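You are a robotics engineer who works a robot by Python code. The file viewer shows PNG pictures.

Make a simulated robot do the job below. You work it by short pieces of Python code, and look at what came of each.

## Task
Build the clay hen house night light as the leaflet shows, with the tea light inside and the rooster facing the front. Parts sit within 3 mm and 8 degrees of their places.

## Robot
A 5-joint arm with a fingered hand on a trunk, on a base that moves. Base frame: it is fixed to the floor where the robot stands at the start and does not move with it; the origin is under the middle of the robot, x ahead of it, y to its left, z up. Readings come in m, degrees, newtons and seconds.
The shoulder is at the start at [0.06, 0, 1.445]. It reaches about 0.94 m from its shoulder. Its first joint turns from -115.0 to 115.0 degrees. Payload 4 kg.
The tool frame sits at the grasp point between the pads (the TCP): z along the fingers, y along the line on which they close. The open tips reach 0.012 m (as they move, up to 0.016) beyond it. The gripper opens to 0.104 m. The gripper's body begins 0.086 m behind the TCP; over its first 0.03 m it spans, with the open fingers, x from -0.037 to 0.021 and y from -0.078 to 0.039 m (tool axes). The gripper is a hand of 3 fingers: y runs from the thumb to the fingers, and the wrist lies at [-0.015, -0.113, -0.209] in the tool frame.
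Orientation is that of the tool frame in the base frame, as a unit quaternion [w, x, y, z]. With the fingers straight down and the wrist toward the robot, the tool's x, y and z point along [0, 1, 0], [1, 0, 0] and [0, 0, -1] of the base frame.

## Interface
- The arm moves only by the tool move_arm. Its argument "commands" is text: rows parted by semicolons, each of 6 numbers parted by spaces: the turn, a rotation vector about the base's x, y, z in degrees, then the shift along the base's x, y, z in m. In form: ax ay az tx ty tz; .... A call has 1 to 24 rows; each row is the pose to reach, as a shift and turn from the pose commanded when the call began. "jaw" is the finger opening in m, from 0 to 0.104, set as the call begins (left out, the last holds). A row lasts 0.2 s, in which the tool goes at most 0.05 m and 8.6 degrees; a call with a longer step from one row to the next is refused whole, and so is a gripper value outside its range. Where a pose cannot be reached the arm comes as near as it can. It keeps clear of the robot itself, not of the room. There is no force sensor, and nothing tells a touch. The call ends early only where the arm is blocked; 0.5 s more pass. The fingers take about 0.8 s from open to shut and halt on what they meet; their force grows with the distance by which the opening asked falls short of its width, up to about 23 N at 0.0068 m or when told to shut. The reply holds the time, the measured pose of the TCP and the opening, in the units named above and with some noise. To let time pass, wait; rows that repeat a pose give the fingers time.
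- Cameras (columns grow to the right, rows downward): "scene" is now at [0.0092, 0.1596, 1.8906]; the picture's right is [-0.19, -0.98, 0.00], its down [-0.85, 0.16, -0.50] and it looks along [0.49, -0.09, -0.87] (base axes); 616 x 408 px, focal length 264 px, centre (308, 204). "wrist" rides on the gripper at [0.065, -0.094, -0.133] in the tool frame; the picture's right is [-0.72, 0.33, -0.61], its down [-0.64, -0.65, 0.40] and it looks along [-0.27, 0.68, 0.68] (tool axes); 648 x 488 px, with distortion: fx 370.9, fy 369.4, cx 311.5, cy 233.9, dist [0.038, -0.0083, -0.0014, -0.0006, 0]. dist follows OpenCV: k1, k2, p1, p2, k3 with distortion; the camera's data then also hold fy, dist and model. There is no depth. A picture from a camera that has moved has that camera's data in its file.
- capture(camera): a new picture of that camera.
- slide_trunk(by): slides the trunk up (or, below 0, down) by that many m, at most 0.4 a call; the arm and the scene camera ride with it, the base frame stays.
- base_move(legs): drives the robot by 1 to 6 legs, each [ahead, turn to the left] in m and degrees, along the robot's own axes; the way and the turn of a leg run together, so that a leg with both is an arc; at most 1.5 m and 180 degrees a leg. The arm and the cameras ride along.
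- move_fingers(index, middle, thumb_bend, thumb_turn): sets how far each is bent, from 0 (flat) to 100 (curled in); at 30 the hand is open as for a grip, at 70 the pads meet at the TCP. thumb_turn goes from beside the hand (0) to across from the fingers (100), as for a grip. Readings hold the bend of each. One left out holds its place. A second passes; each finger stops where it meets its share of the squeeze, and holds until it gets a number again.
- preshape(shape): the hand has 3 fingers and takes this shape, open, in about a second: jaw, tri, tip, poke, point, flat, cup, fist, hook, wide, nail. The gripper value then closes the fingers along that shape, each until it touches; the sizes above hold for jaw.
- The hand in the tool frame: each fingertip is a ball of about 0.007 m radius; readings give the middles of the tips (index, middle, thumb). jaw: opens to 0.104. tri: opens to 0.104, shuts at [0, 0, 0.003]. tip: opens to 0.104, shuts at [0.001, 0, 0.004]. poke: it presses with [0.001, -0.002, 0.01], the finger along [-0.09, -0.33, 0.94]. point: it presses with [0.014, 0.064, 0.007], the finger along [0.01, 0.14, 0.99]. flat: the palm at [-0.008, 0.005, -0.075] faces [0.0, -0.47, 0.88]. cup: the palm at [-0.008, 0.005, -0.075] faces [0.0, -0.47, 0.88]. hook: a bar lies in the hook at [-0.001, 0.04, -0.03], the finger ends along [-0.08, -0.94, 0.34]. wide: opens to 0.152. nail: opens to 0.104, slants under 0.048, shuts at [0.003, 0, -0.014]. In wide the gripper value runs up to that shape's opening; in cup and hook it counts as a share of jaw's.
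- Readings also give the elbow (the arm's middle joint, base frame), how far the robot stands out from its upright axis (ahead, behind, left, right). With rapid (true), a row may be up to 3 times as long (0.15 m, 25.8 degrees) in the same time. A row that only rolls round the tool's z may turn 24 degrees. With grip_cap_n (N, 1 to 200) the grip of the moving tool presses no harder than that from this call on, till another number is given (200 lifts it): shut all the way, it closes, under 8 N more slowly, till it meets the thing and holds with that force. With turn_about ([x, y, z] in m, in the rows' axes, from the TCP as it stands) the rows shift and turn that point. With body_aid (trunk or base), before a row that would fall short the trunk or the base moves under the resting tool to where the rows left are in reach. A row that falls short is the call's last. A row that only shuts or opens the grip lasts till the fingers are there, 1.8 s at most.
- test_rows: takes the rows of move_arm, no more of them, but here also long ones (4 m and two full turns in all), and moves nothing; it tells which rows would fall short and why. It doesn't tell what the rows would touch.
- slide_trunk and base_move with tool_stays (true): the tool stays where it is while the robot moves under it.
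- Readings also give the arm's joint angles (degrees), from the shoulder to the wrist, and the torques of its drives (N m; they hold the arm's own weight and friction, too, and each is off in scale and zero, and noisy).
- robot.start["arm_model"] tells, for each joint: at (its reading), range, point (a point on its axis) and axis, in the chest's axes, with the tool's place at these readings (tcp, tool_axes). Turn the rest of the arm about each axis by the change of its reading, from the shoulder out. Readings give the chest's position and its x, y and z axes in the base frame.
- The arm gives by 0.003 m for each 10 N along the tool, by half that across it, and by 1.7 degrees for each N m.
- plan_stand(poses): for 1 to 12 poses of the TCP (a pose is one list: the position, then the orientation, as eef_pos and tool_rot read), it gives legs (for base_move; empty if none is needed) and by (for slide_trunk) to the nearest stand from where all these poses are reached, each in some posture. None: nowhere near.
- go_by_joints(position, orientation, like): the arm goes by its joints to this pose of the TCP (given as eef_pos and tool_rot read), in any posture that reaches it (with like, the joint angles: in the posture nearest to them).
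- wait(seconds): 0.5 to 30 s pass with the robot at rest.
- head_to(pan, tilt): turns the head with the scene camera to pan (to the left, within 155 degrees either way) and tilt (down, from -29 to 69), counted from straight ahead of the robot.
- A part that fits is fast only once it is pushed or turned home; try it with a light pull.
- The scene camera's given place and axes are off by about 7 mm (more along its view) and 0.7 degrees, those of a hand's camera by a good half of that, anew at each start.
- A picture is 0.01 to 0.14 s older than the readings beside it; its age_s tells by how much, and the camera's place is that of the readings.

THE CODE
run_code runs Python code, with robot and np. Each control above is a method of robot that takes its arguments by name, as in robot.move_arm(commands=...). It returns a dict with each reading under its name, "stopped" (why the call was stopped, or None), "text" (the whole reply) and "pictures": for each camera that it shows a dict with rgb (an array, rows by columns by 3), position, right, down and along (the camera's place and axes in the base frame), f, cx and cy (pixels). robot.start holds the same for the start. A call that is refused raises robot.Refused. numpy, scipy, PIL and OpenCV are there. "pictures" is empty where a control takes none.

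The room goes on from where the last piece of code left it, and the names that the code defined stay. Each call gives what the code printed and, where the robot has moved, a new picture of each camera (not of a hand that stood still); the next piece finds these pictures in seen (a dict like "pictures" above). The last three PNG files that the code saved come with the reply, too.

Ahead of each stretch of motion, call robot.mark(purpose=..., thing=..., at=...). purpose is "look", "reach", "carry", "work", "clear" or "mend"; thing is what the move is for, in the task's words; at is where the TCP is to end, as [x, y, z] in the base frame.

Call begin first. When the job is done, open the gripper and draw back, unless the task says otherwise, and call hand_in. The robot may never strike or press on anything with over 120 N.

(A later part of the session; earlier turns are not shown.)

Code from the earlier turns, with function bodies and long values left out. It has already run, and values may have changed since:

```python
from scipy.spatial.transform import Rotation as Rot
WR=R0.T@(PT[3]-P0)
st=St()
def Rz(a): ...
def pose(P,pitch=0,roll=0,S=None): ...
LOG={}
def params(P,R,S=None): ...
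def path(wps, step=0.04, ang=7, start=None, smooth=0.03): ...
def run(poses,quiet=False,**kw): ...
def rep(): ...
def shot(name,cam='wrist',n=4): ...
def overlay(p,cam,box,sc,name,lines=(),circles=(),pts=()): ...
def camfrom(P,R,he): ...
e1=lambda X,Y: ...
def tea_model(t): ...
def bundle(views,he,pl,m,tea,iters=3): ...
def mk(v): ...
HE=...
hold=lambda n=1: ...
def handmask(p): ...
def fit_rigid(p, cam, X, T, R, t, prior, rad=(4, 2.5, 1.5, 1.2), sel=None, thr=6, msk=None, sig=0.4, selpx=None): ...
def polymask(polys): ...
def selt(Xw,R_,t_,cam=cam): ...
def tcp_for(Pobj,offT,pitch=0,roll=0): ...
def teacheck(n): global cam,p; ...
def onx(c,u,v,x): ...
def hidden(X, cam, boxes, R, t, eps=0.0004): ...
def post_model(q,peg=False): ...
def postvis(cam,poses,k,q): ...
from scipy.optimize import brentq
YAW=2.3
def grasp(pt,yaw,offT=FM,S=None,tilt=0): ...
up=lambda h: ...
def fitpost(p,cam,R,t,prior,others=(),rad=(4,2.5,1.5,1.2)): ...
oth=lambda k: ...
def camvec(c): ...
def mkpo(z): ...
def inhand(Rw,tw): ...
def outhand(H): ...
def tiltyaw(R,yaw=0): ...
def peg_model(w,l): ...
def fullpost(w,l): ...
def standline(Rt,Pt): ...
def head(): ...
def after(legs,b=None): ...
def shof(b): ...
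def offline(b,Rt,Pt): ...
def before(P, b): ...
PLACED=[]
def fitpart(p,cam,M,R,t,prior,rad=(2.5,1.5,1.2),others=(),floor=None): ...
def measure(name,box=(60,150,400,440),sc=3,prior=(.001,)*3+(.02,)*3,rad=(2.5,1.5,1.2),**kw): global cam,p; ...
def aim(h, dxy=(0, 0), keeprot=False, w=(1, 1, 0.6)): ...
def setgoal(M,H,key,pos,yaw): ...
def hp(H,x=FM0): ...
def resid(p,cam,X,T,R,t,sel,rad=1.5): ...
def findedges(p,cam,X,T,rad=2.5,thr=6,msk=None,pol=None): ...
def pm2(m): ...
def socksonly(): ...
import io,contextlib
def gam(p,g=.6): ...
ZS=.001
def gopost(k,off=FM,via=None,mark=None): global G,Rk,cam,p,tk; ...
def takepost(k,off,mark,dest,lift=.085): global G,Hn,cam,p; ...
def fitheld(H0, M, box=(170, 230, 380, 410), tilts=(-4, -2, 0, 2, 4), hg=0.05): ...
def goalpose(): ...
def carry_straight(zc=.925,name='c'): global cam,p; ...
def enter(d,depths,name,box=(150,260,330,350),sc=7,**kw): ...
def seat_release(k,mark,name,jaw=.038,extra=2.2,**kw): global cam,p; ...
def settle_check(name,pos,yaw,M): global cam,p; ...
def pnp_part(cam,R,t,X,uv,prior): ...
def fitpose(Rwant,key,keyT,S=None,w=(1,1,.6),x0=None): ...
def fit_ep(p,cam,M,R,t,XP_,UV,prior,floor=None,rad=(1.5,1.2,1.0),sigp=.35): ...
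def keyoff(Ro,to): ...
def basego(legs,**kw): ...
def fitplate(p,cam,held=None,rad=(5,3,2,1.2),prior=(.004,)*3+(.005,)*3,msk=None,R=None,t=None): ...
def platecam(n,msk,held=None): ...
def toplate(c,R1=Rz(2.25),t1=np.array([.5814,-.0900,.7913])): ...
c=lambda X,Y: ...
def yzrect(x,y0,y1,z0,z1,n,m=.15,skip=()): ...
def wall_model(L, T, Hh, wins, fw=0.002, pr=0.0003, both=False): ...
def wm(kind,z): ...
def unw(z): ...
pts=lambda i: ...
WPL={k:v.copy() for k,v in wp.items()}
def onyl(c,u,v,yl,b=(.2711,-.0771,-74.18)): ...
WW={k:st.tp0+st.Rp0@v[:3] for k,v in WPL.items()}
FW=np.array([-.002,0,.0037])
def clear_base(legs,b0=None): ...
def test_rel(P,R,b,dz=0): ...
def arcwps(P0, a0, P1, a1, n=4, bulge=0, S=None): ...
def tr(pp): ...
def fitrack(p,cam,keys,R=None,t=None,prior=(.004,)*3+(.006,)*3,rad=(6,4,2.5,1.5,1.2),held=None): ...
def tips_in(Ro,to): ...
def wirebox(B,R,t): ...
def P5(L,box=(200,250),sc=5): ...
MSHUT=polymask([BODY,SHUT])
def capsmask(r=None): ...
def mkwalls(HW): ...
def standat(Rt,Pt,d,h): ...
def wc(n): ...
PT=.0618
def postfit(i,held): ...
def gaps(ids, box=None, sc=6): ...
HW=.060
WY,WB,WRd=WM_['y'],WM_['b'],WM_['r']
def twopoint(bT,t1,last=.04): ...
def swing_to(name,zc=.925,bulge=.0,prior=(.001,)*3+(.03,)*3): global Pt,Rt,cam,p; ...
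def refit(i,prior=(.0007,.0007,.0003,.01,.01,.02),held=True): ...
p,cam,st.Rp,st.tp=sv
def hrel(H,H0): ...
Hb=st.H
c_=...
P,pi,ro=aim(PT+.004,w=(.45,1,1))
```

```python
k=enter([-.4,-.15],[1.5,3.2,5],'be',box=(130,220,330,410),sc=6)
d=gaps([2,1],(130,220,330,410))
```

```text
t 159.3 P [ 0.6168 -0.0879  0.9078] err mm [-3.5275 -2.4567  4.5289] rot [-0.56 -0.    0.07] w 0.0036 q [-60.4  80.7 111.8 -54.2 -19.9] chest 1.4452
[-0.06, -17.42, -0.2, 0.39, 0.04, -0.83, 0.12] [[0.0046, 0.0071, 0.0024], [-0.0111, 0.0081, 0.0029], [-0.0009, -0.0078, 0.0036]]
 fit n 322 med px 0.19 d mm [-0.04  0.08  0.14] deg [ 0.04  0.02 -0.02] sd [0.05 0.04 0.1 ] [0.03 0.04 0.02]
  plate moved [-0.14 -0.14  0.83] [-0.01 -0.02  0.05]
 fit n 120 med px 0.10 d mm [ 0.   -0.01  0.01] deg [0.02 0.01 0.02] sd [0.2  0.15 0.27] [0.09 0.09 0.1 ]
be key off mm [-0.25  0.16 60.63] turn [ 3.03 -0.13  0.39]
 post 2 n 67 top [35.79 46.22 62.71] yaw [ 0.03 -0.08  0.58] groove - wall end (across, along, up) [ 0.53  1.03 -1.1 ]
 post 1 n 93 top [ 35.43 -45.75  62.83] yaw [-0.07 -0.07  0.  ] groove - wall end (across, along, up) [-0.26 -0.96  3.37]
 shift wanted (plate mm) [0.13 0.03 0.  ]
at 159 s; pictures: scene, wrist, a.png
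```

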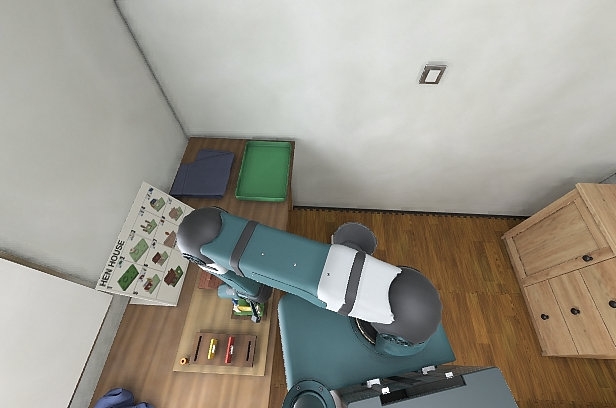

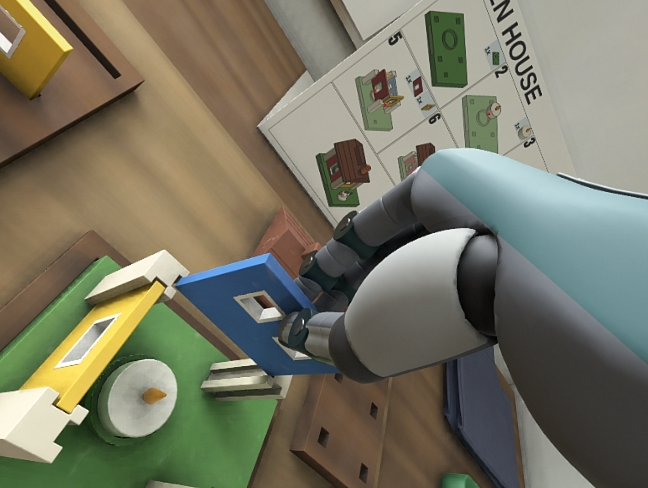

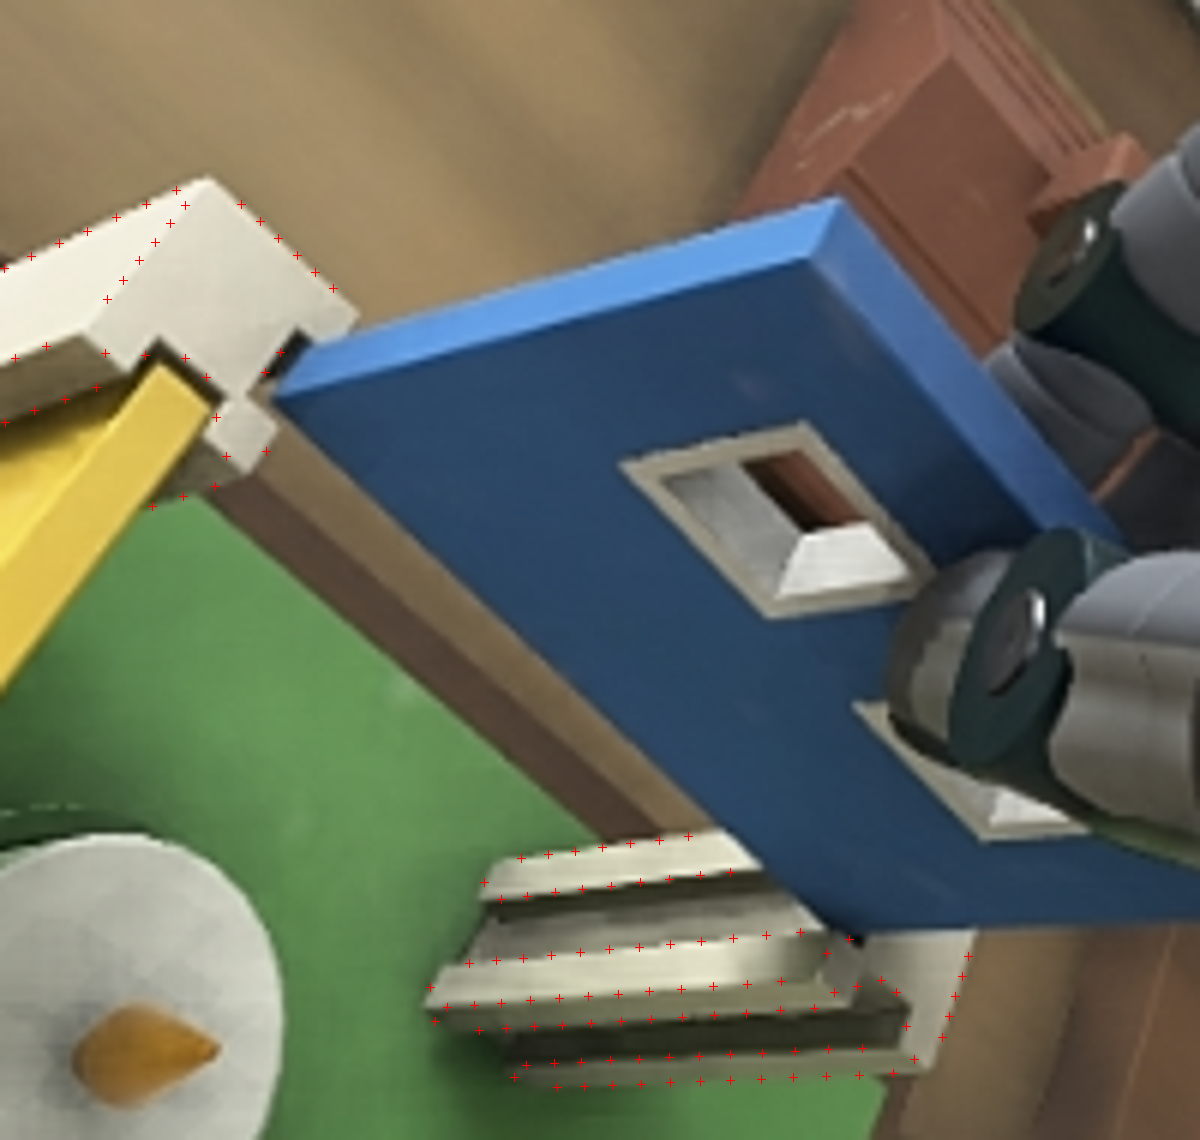

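```python
k=enter([.5,.1],[1,3,6.5],'bf',box=(130,220,330,410),sc=6)
d=gaps([2,1],(130,220,330,410))
```

```text
t 160.2 P [ 0.6186 -0.0888  0.9012] err mm [-2.2231 -3.4768  4.4276] rot [-0.55 -0.01  0.04] w 0.0024 q [-60.4  81.7 110.5 -54.  -19.9] chest 1.4452
[-0.24, -17.68, -0.39, 0.37, 0.03, -0.8, 0.18] [[0.0063, 0.008, 0.0045], [-0.0111, 0.0081, 0.0029], [0.0006, -0.0078, 0.003]]
 fit n 269 med px 0.33 d mm [ 0.02 -0.05 -0.21] deg [ 0.   -0.06 -0.06] sd [0.06 0.04 0.11] [0.03 0.05 0.03]
  plate moved [-1.13  0.29  0.76] [-0.05  0.13  0.32]
 fit n 113 med px 0.11 d mm [ 0.1   0.37 -0.37] deg [-0.12 -0.15 -0.32] sd [0.21 0.16 0.29] [0.1  0.09 0.11]
bf key off mm [ 1.53 -0.19 53.08] turn [ 2.93 -0.43 -0.21]
 post 2 n 67 top [37.04 45.95 62.76] yaw [-0.08  0.7   0.29] groove - wall end (across, along, up) [-0.4   1.5   6.57]
 post 1 n 88 top [ 36.64 -45.8   62.89] yaw [-0.41  1.13 -0.42] groove - wall end (across, along, up) [-0.31 -0.27 10.86]
 shift wanted (plate mm) [-0.35  0.62  0.03]
at 160 s; pictures: scene, wrist, a.png
```

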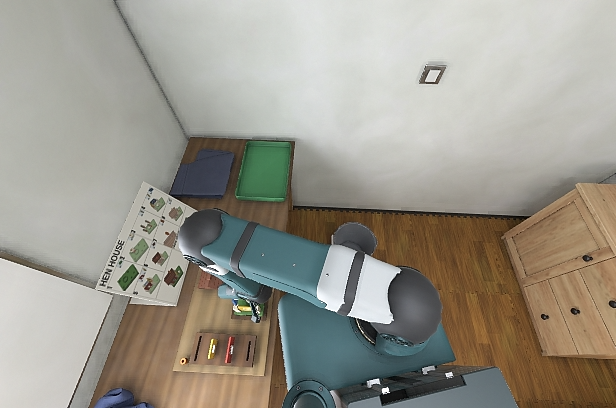

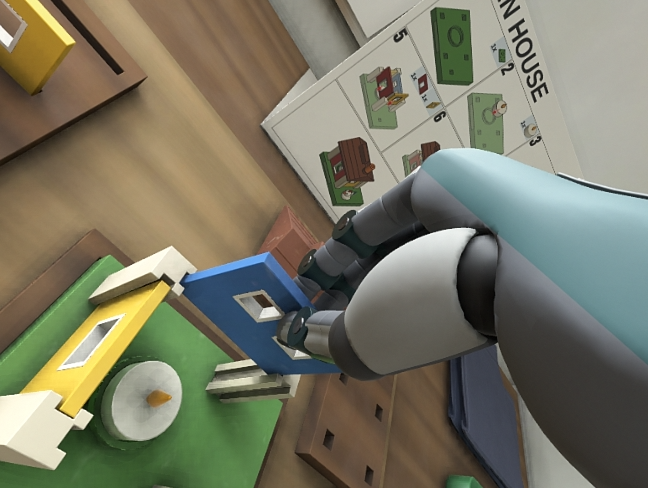

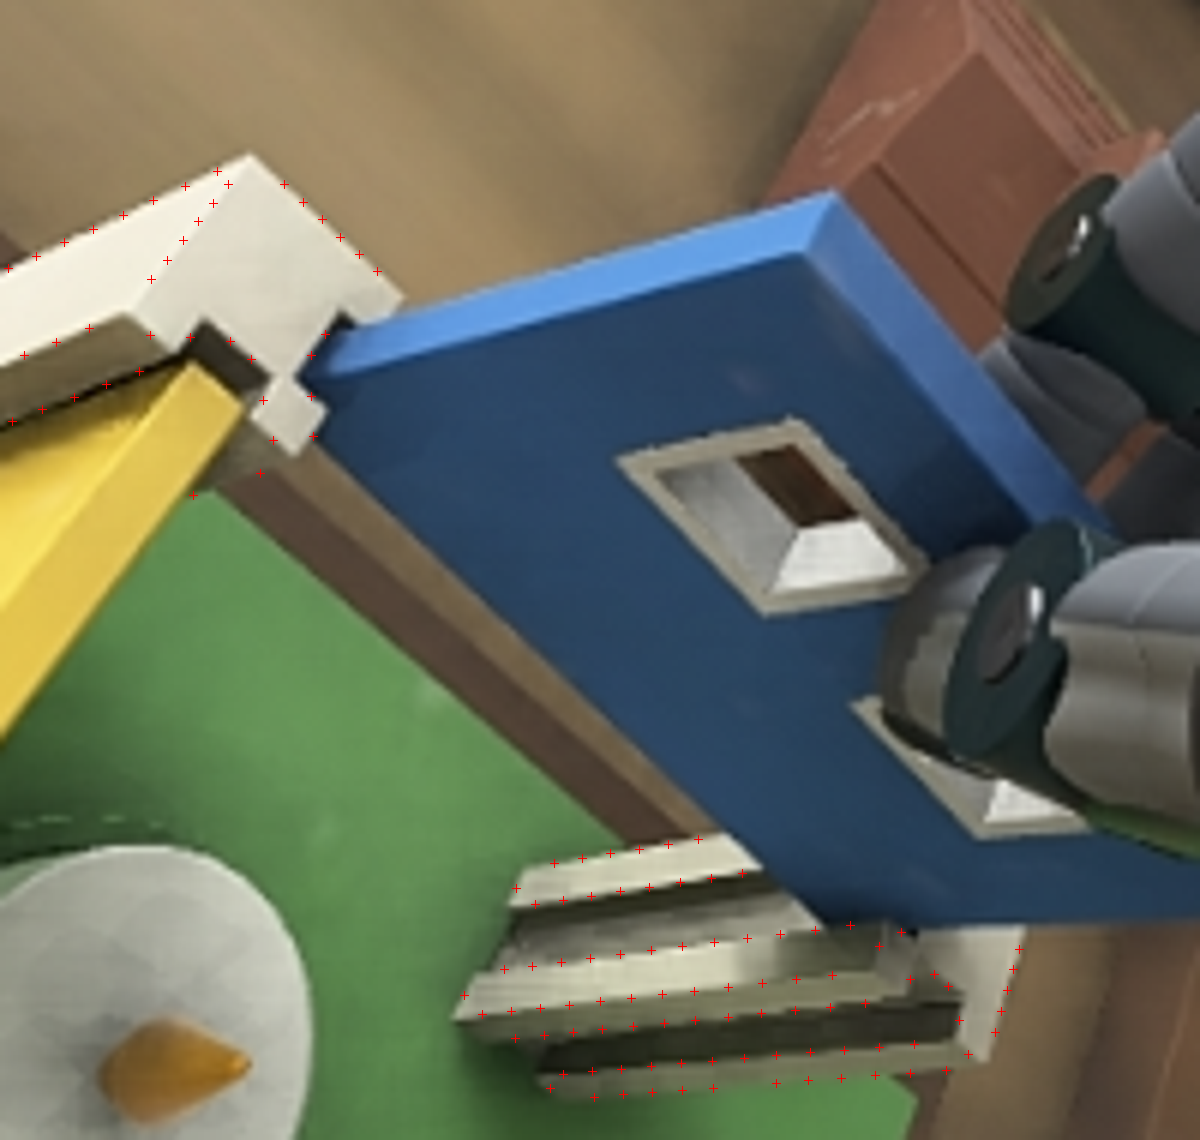

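```python
st.tR=Rz(0);st.tkey=np.array([.036,.0001,ZS])
robot.mark(purpose='work',thing='blue back wall',at=list(st.cP+up(-k[2])))
Pa,pia,roa=aim(.046,dxy=(0,.0005),w=(.55,1,1));Pb,pib,rob=aim(.026,dxy=(0,.0006),w=(.8,1,1));P,pi,ro=aim(.007,dxy=(0,.0006),w=(.8,1,1))
r=run([pose(Pa,pia,roa),pose((Pa+Pb)/2,(pia+pib)/2,(roa+rob)/2),pose(Pb,pib,rob),pose(P+up(.008),pi,ro),pose(P,pi,ro)]);print(r['joint torques'])
k=measure('bgd',box=(130,200,350,420),sc=5)
```

```text
aim [ 0.6196 -0.084   0.8897] 4.69 -20.08 left [ 2.32 -0.16  0.52]
 aim [ 0.6194 -0.0833  0.8697] 4.9 -20.5 left [ 2.   -0.29  0.95]
 aim [ 0.6194 -0.0832  0.8507] 4.9 -20.48 left [ 2.01 -0.29  0.96]
t 161.7 P [ 0.6169 -0.0859  0.8544] err mm [-2.488  -2.745   3.7031] rot [-0.53 -0.08  0.04] w 0.0024 q [-60.8  89.6 102.9 -54.5 -21.2] chest 1.4452
[0.44, -17.2, -0.13, 0.71, 0.03, -0.82, 0.13]
 fit n 281 med px 0.33 d mm [ 0.06 -0.03 -0.09] deg [ 0.02 -0.05 -0.03] sd [0.05 0.04 0.08] [0.03 0.04 0.02]
  plate moved [ 1.16 -0.92 -0.7 ] [ 0.03 -0.31 -0.13]
 fit n 77 med px 0.15 d mm [ 0.11 -0.15 -0.28] deg [ 0.11 -0.32 -0.13] sd [0.38 0.27 0.44] [0.16 0.16 0.15]
bgd key off mm [-0.62  1.61  7.22] turn [ 2.07 -0.39  0.97]
at 162 s; pictures: scene, wrist, a.png
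```

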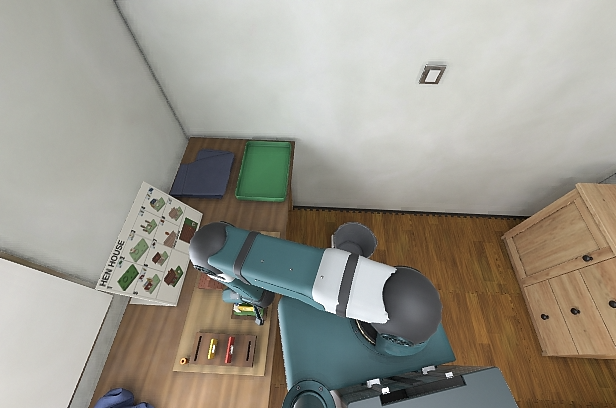

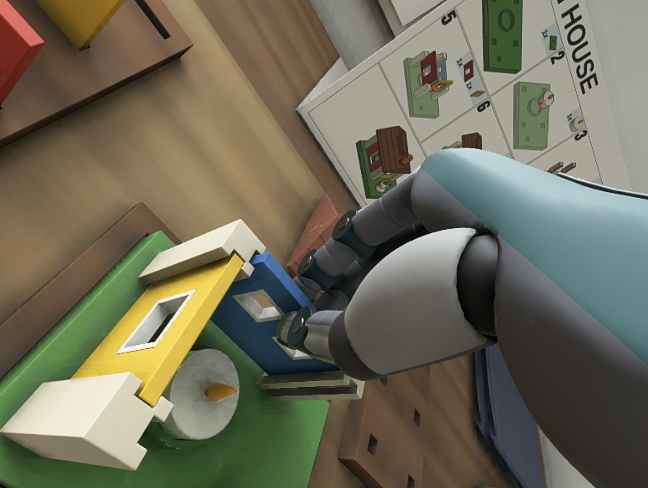

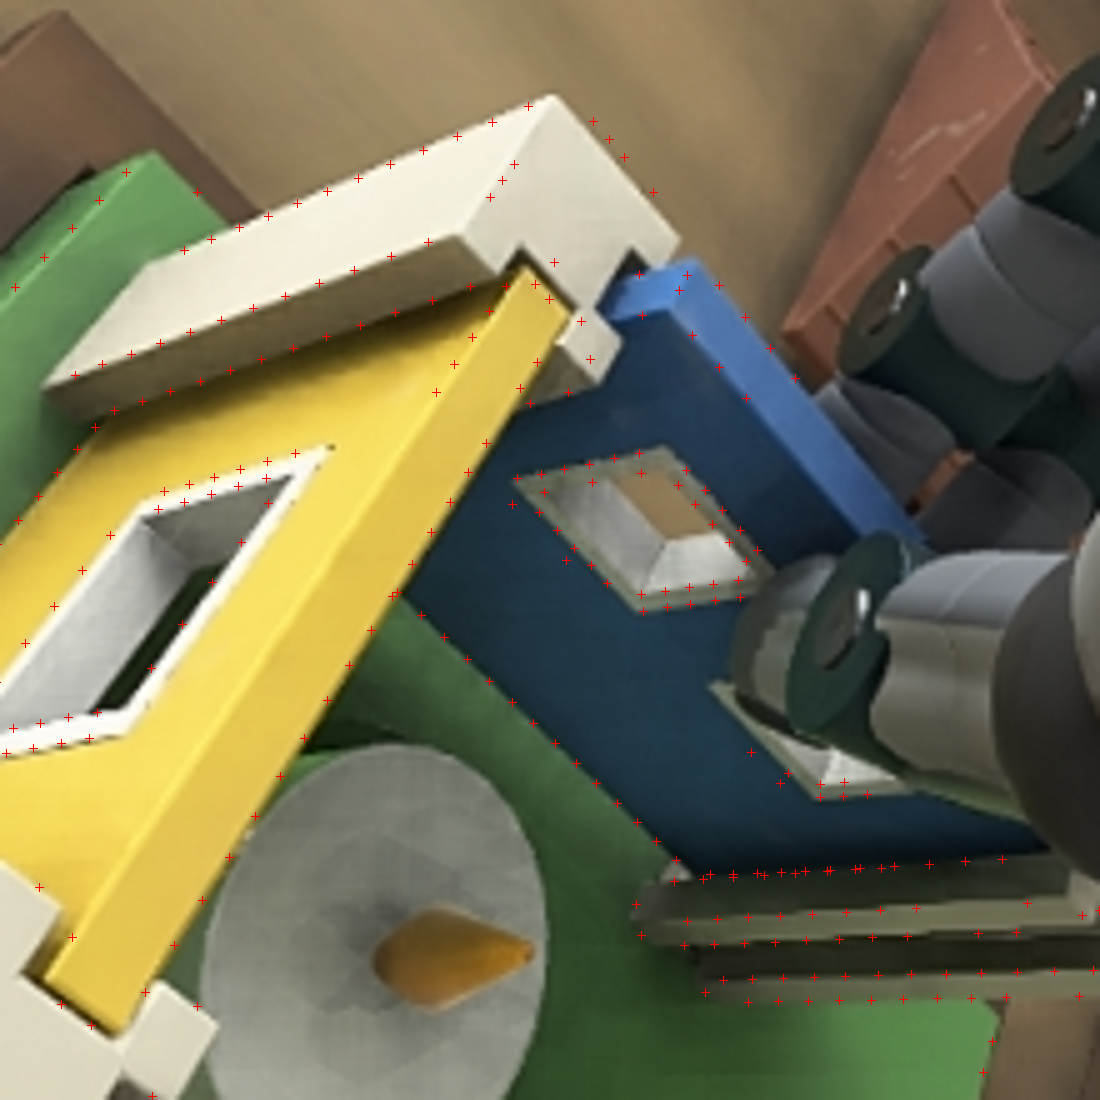

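```python
tp0,Rp0=st.tp.copy(),st.Rp.copy()
k=enter([.4,-.7],[3,6,8],'bs',box=(130,200,350,420),sc=5)
```

```text
t 162.8 P [ 0.6171 -0.0886  0.8498] err mm [-2.7183 -4.7632  7.1094] rot [-0.62 -0.    0.1 ] w 0.002 q [-60.6  90.7 101.7 -54.4 -21.3] chest 1.4453
[0.27, -16.44, -0.09, 0.0, 0.05, -0.45, 0.16] [[0.0063, 0.008, 0.0045], [-0.0111, 0.0081, 0.0029], [0.0006, -0.0078, 0.003]]
 fit n 283 med px 0.29 d mm [-0.09  0.11  0.18] deg [ 0.04  0.05 -0.03] sd [0.04 0.03 0.07] [0.03 0.04 0.02]
  plate moved [-0.02  0.6  -1.13] [ 0.29  0.22 -0.19]
 fit n 61 med px 0.23 d mm [-0.85  0.89  1.11] deg [-1.05 -0.89  0.08] sd [0.43 0.33 0.51] [0.24 0.2  0.2 ]
bs key off mm [-0.18  0.18  1.57] turn [ 0.69 -1.43  1.21]
at 163 s; pictures: scene, wrist, a.png
```

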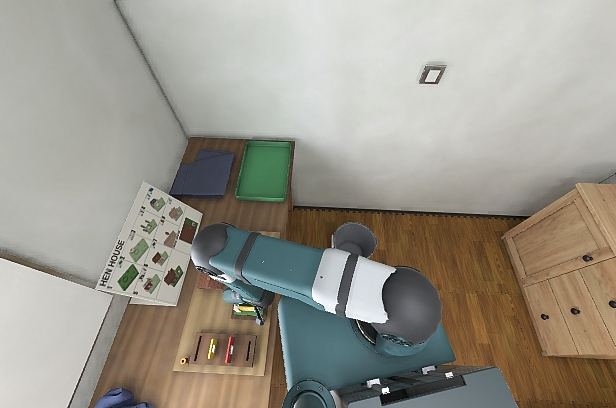

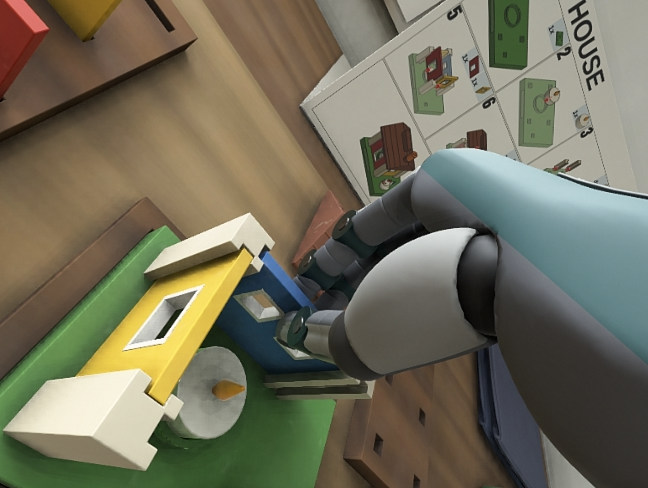

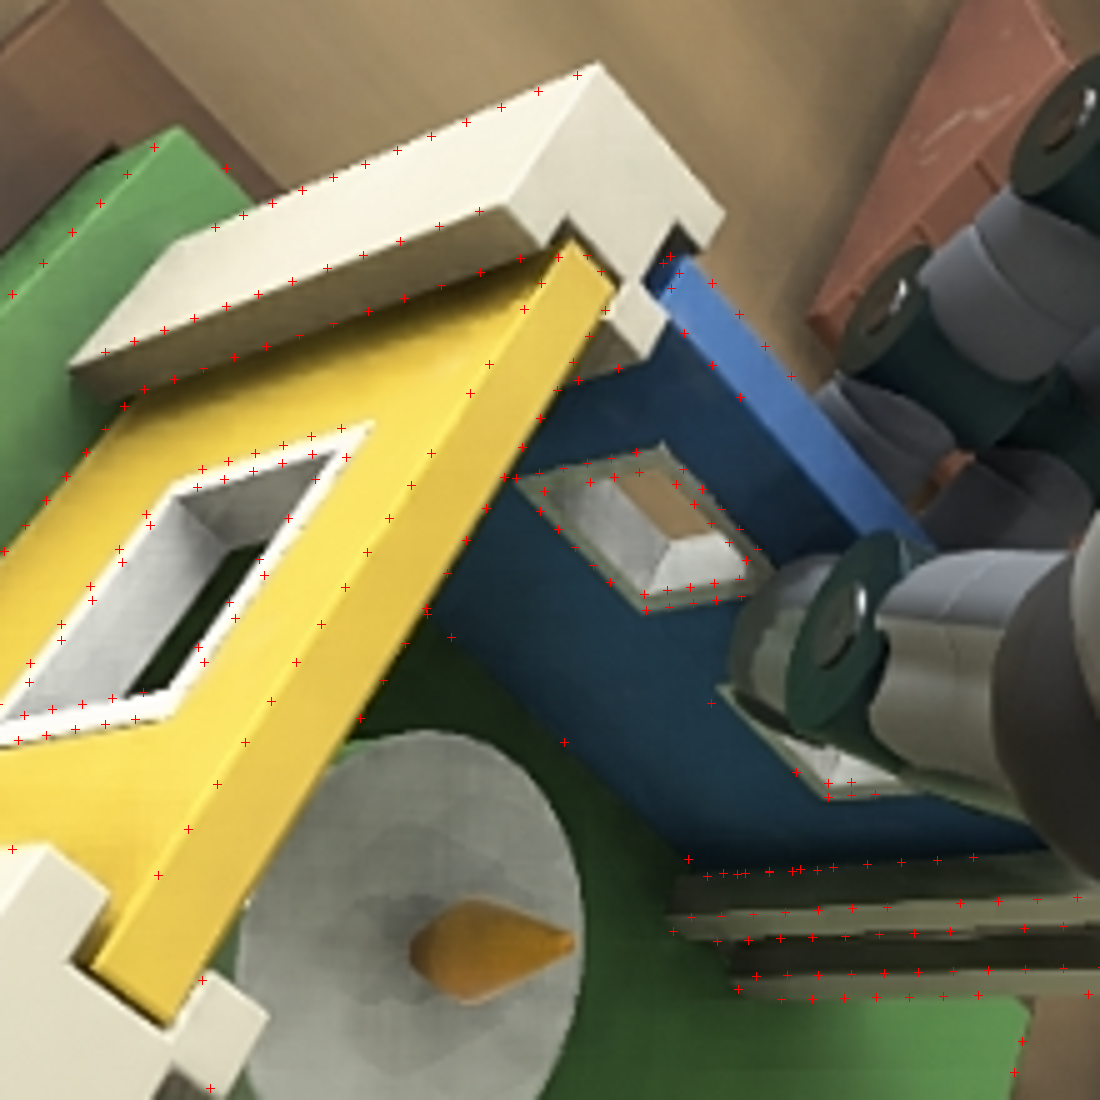

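```python
k=enter([.3,0],[1.8],'bs2',box=(130,200,350,420),sc=5)
st.tp,st.Rp=tp0,Rp0
robot.mark(purpose='clear',thing='blue back wall',at=list(st.cP+up(.05)))
pi,ro=params(st.cP,st.cR)[:2]
r=run([pose(st.cP+up(.0018),pi,ro)]*2,jaw=.024);print(r['joint torques'])
st.mask=None
dW,RW=settle_check('br',np.array([.036,0,ZS+HW]),0,WB)
overlay(p,cam,(130,200,350,420),5,'a.png',lines=wirebox(WB[2][0],st.Rp@RW,st.tp+st.Rp@dW))
```

```text
t 163.2 P [ 0.6179 -0.086   0.8478] err mm [-2.2181 -2.1753  6.9095] rot [-0.6  -0.18  0.04] w 0.002 q [-60.7  90.8 101.4 -54.3 -21.3] chest 1.4453
[0.58, -14.23, -0.2, 0.74, 0.05, 0.01, 0.11] [[0.0063, 0.008, 0.0045], [-0.0111, 0.0081, 0.0029], [0.0006, -0.0078, 0.003]]
 fit n 283 med px 0.26 d mm [-0.03  0.06  0.1 ] deg [ 0.03  0.02 -0.  ] sd [0.04 0.03 0.07] [0.03 0.04 0.02]
  plate moved [-0.81 -0.26 -1.29] [-0.12  0.01  0.01]
 fit n 61 med px 0.25 d mm [0.16 0.19 0.66] deg [-0.38  1.39  0.1 ] sd [0.42 0.33 0.52] [0.2  0.21 0.18]
bs2 key off mm [-0.37  0.21  1.71] turn [ 0.47 -0.03  1.28]
t 164.1 P [ 0.617  -0.0871  0.8475] err mm [-3.1181 -3.2753  4.8095] rot [-0.53  0.08  0.17] w 0.0199 q [-60.7  90.9 101.4 -54.3 -21.3] chest 1.4451
[-0.74, -17.65, -0.12, 0.42, 0.08, -0.71, 0.17]
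 fit n 221 med px 0.27 d mm [-0.1  -0.01 -0.1 ] deg [ 0.05  0.07 -0.07] sd [0.05 0.03 0.08] [0.03 0.04 0.04]
  plate moved [-0.39  0.53  0.42] [ 0.11  0.21 -0.36]
 fit n 62 med px 0.09 d mm [ 0.2  -0.34  1.41] deg [-0.17 -0.06  0.46] sd [0.5  0.33 0.52] [0.25 0.23 0.26]
br placed off [ 0.19 -0.33  1.42] [-0.17 -0.05  0.46]
at 164 s; pictures: scene, wrist, a.png
```

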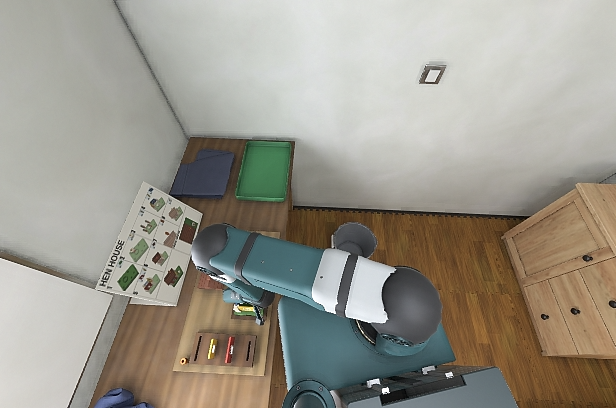

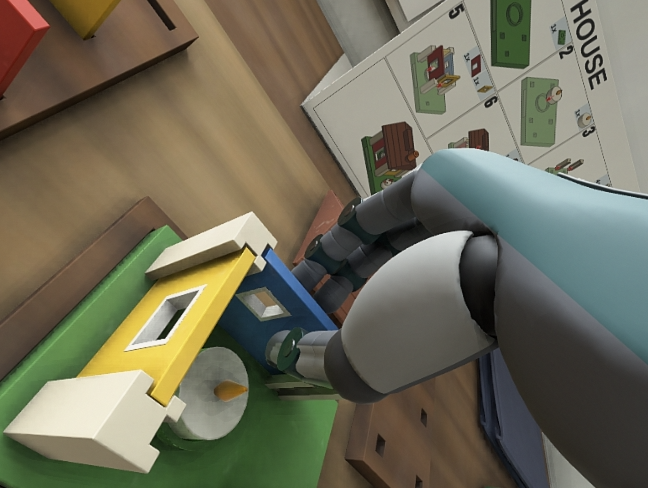

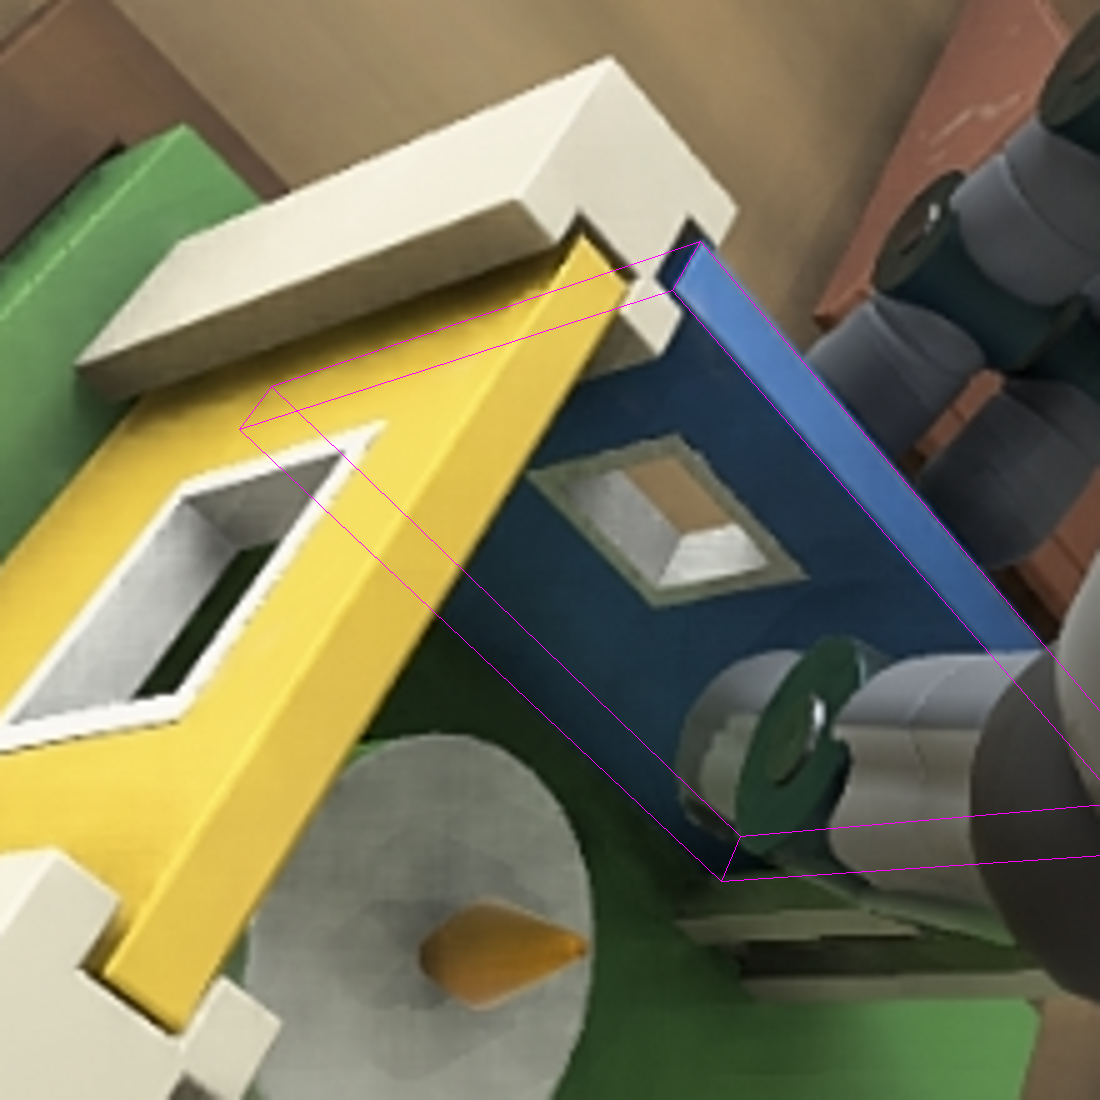

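```python
PLACED.append((*WB,Rz(.3),np.array([.0361,-.0002,ZS+HW+.0007])))
twr=st.tp+st.Rp0@WPL['r'][:3];print(twr)
gp=twr+Rz(YAW)@[0,0,-.0095]
P,R,pi,ro,th,az=grasp(gp,YAW,FW);print(P,pi,ro,th,az)
a0=params(st.cP,st.cR)[:2]
pp=[pose(st.cP+up(.012),*a0)]+path([(st.cP+up(.052),*a0),(P+up(.065),pi,ro),(P+up(.032),pi,ro)],step=.045,ang=8,smooth=.025,start=pose(st.cP+up(.012),*a0))
print(np.array([q[0] for q in pp]).round(3),tr(pp))
robot.mark(purpose='reach',thing='red front wall',at=list(P))
run(pp)
p=shot('rh');cam=camfrom(st.cP,st.cR,HE)
Rr,tr_,Pw=fitrack(p,cam,['r','y2'],R=Rz(YAW),t=st.tp);LOG['rh']['rack']=(Rr.copy(),tr_.copy())
overlay(p,cam,(100,100,420,488),3,'a.png',pts=Pw);print(tr_+Rr@WPL['r'][:3],tiltyaw(Rr))
```

```text
[0.6171 0.0972 0.8317]
[0.6171 0.0989 0.8261] 0.3096197910832572 8.571485100461013 5.185633076249311 9.134273867501093
[[ 0.62  -0.084  0.855]
 [ 0.62  -0.084  0.875]
 [ 0.62  -0.056  0.894]
 [ 0.619 -0.016  0.893]
 [ 0.618  0.025  0.893]
 [ 0.618  0.065  0.892]
 [ 0.617  0.099  0.878]
 [ 0.617  0.099  0.858]] every row is in reach
t 166.3 P [0.6154 0.0961 0.8627] err mm [-1.6832 -2.776   4.6176] rot [-0.48 -0.13  0.29] w 0.0228 q [-82.9  87.1 104.4 -48.9   7.7] chest 1.4452
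 fit n 118 med px 0.14 d mm [-1.02 -0.04 -0.87] deg [ 0.12 -0.09 -0.31] sd [0.28 0.1  0.44] [0.13 0.11 0.06]
[0.6169 0.0969 0.8313] [ 0.12 -0.09  1.99]
at 166 s; pictures: scene, wrist, a.png
```

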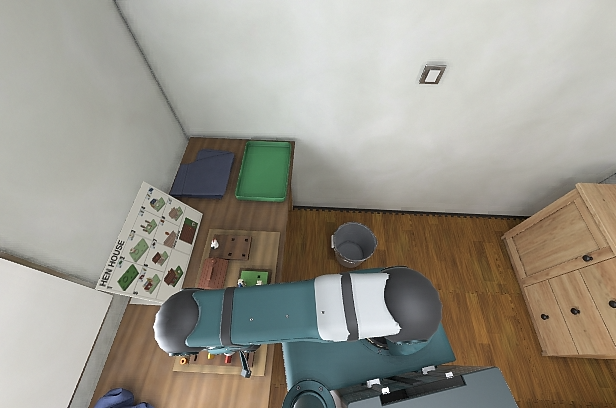

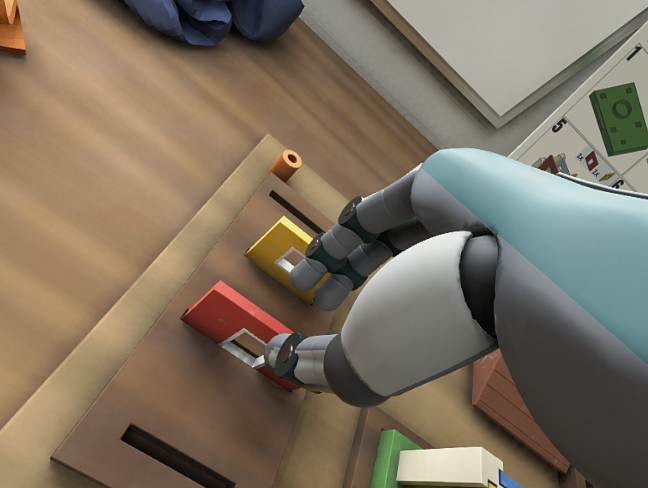

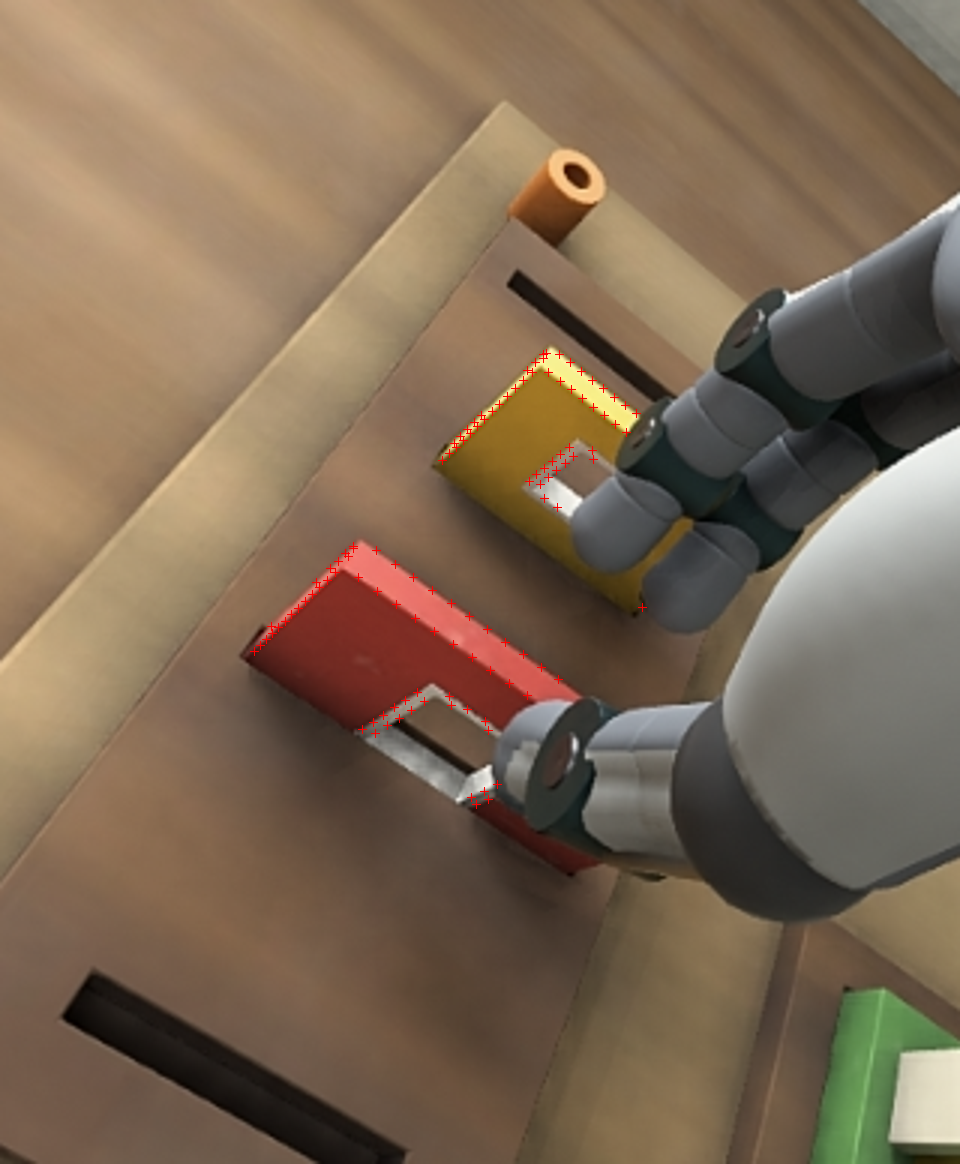

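```python
gp=tr_+Rr@(WPL['r'][:3]+[0,0,-.0088])
P,R,pi,ro,th,az=grasp(gp,1.8,FW+[0,-.001,0]);print(P,pi,ro,th,az)
run([pose(P+up(.02),pi,ro),pose(P+up(.005),pi,ro),pose(P,pi,ro)])
p=shot('rg');cam=camfrom(st.cP,st.cR,HE)
Rr,tr_,Pw=fitrack(p,cam,['y2','r'],R=Rr,t=tr_);LOG['rg']['rack']=(Rr.copy(),tr_.copy())
Rw,tw,Pw2=fitpart(p,cam,WRd,Rr@Rz(np.degrees(WPL['r'][3])),tr_+Rr@WPL['r'][:3],(.0007,)*3+(.01,)*3,floor=tr_[2]-.003)
print(tips_in(Rw,tw),tiltyaw(Rw))
```

```text
[0.6178 0.0986 0.8264] 0.34469629464350504 9.04117618963823 5.472594206191067 9.00776238816104
t 167.4 P [0.6171 0.0957 0.8305] err mm [-0.7479 -2.9136  4.1343] rot [-0.53 -0.02  0.23] w 0.0228 q [-82.8  92.5  98.4 -48.2   8.3] chest 1.4452
 fit n 124 med px 0.13 d mm [-0.12 -0.07 -0.18] deg [0.15 0.01 0.15] sd [0.28 0.08 0.43] [0.11 0.1  0.05]
 fit n 72 med px 0.11 d mm [ 0.15 -0.03 -0.17] deg [0.14 0.34 0.2 ] sd [0.26 0.07 0.38] [0.16 0.32 0.19]
[[ 20.4   8.5  -8.7]
 [ 20.2  -9.2 -10.3]
 [-18.5   1.9  -7.8]] [0.42 0.25 2.08]
at 167 s; pictures: scene, wrist
```

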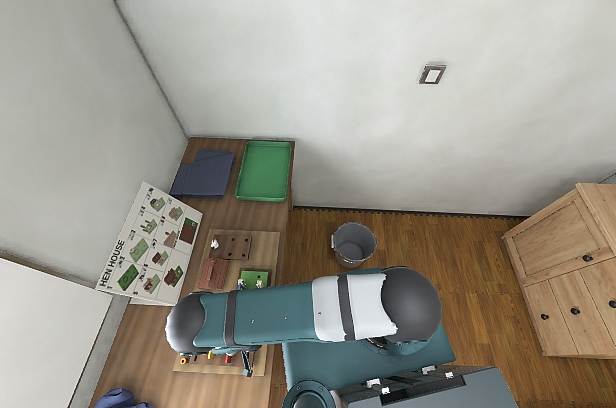

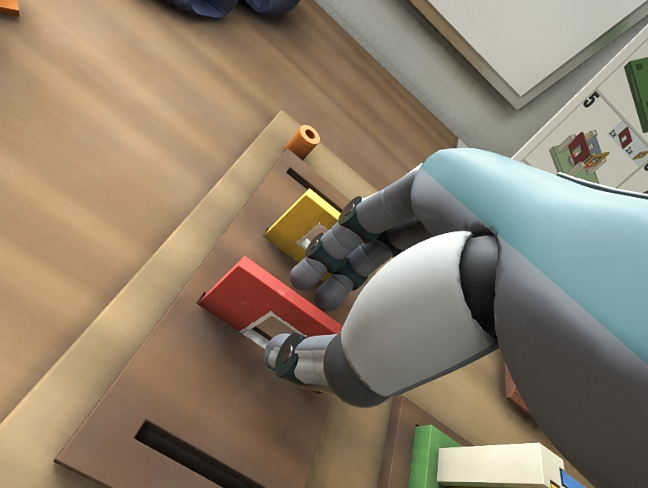

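```python
r=run(hold(4),jaw=0);print(r['fingertips'],r['joint torques'])
st.mask=MSHUT
p=shot('rc');cam=camfrom(st.cP,st.cR,HE)
Rr,tr_,Pw=fitrack(p,cam,['y2','r'],R=Rr,t=tr_)
Rw,tw,Pw2=fitpart(p,cam,WRd,Rr@Rz(np.degrees(WPL['r'][3])),tr_+Rr@WPL['r'][:3],(.001,.001,.0003)+(.02,)*3,floor=tr_[2]-.003)
print(tips_in(Rw,tw),tiltyaw(Rw));H0=inhand(Rw,tw)
if r['width']<.004:
    robot.mark(purpose='carry',thing='red front wall',at=list(st.tp0+st.Rp0@[-.036,0,.057]))
    P0=st.cP.copy()
    r=run([pose(P0+up(h),pi,ro) for h in(.005,.014,.03,.06,.085,.096)]);print(r['fingertips'],r['joint torques'])
    p=shot('rl');cam=camfrom(st.cP,st.cR,HE)
    Ro,to,P2=fitpart(p,cam,WRd,*outhand(H0),(.001,.001,.0004)+(.03,)*3,rad=(6,4,2.5,1.5,1.2));print(tips_in(Ro,to).ravel(),tiltyaw(Ro))
    overlay(p,cam,(150,220,380,420),5,'a.png',pts=P2)
```

```text
t 168.9 P [0.6172 0.0959 0.8304] err mm [-0.6479 -2.7136  4.0343] rot [-0.44 -0.11  0.38] w 0.0013 q [-82.8  92.5  98.4 -48.3   8.3] chest 1.4452
[[0.0054, 0.0075, 0.0031], [-0.0113, 0.0069, 0.0043], [0.0002, -0.0086, 0.003]] [-0.46, -17.2, -0.11, 0.37, 0.07, -0.65, 0.18]
 fit n 121 med px 0.16 d mm [-0.02 -0.39 -0.86] deg [ 0.52 -0.1   0.31] sd [0.26 0.09 0.44] [0.13 0.09 0.05]
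 fit n 64 med px 0.12 d mm [-0.37 -0.22 -0.06] deg [ 0.15 -0.87 -0.89] sd [0.18 0.07 0.27] [0.17 0.38 0.2 ]
[[ 10.4   8.2  -8.9]
 [  9.9  -8.4 -11.5]
 [ -5.7   2.8  -8.9]] [ 0.93 -1.07  1.3 ]
t 170.6 P [0.6152 0.0946 0.9264] err mm [-2.6479 -4.0136  4.0343] rot [-0.44 -0.1   0.18] w 0.0012 q [-82.7  76.4 115.  -48.7   8.2] chest 1.4452
[[0.0048, 0.0075, 0.0035], [-0.0113, 0.0069, 0.0043], [0.0002, -0.0086, 0.003]] [-0.69, -17.08, 0.03, 0.11, 0.06, -0.65, 0.19]
 fit n 92 med px 0.10 d mm [ 0.23  0.01 -0.16] deg [-0.04  0.96 -1.09] sd [0.15 0.06 0.24] [0.12 0.09 0.11]
[ 10.1   7.8  -9.1  10.   -8.2 -11.1  -5.8   2.7  -8.9] [ 0.89 -0.11  0.25]
at 171 s; pictures: scene, wrist, a.png
```

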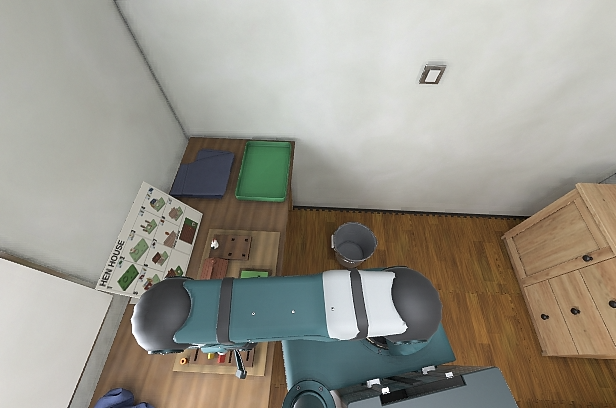

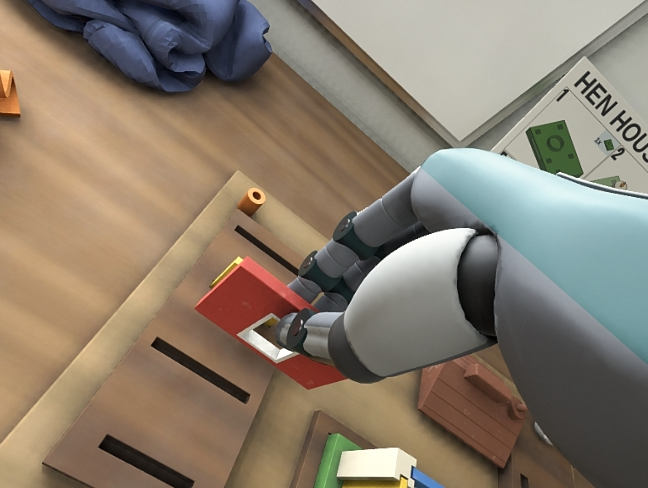

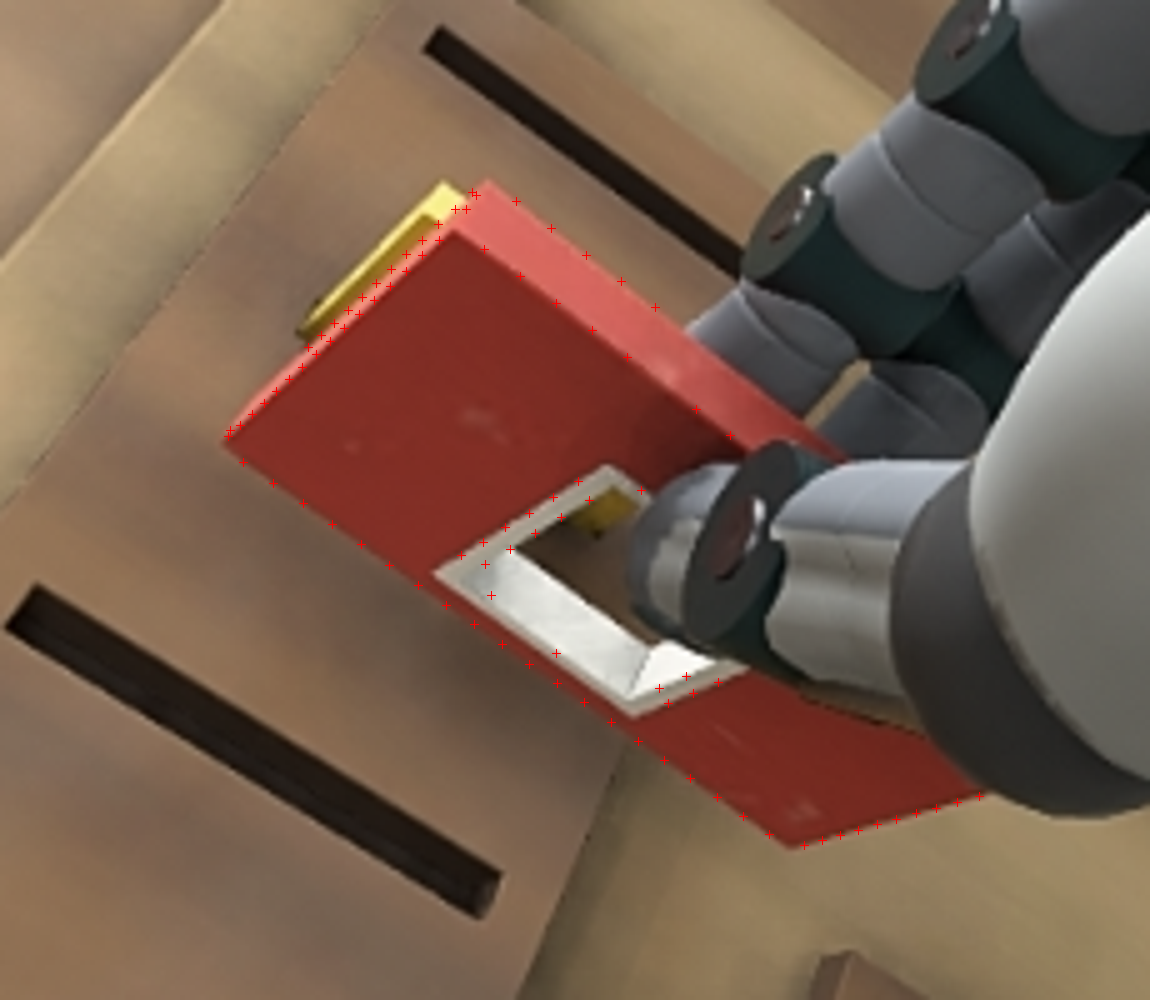

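```python
print(tiltyaw(st.Rp),st.tp)
st.Rp=Rot.from_rotvec(np.radians([.7,0,0])).as_matrix()@Rz(2.15);st.tp=np.array([.5835,-.0875,.7868])
setgoal(WRd,inhand(Ro,to),[0,0,-HW],[-.036,0,ZS+HW],0)
Rt,Pt=goalpose();print(standline(Rt,Pt),Pt)
a0=params(st.cP,st.cR)[:2]
for L0 in([],[[.1,-8]],[[.07,-18],[.07,15]],[[.07,-25],[.07,22]]):
    b0=after(L0);a=brentq(lambda a:offline(after([[a,0]],b0),Rt,Pt),-.5,.5);L=L0+[[a,0]];bC=after(L)
    Py,Ry_,_,_,thy,azy=grasp(WW['y2']+up(-.008),YAW,FW,S=shof(bC))
    pi,ro,e,az=params(Pt,Rt,shof(bC));Pn=before(np.r_[Pt[:2],.922],bC)
    print(np.round(L,3).tolist(),bC,clear_base(L),'d',np.hypot(*(Pt+Rt@WR-shof(bC))[:2]).round(3),'y2 az',round(azy,1),'j1',round(bC[2]-azy,1),Pn)
    print('   ',tr(path([(Pn,pi,ro),(Pn+up(-.08),pi,ro)],step=.03)))
```

```text
[ 0.64 -0.18  2.51] [ 0.5831 -0.0875  0.7868]
(array([ 0.4395, -0.1285,  1.049 ]), np.float64(10.718503021396476), np.float64(37.228445782927274)) [ 0.5502 -0.0869  0.8419]
[[0.183, 0.0]] [  0.2332  -0.1068 -74.164 ] [0.533 0.355 0.114] d 0.193 y2 az 27.7 j1 -101.9 [0.5004 0.0889 0.922 ]
    every row is in reach
[[0.1, -8.0], [0.082, 0.0]] [  0.215  -0.11  -82.164] [0.533 0.346 0.122] d 0.22 y2 az 26.9 j1 -109.1 [0.5121 0.1386 0.922 ]
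    every row is in reach
[[0.07, -18.0], [0.07, 15.0], [0.043, 0.0]] [  0.2076  -0.1114 -77.164 ] [0.533 0.343 0.116] d 0.222 y2 az 26.9 j1 -104.0 [0.5242 0.1114 0.922 ]
    every row is in reach
[[0.07, -25.0], [0.07, 22.0], [0.044, 0.0]] [  0.1994  -0.1129 -77.164 ] [0.533 0.34  0.093] d 0.231 y2 az 26.6 j1 -103.8 [0.5323 0.1134 0.922 ]
    every row is in reach
at 171 s; pictures: scene, wrist
```

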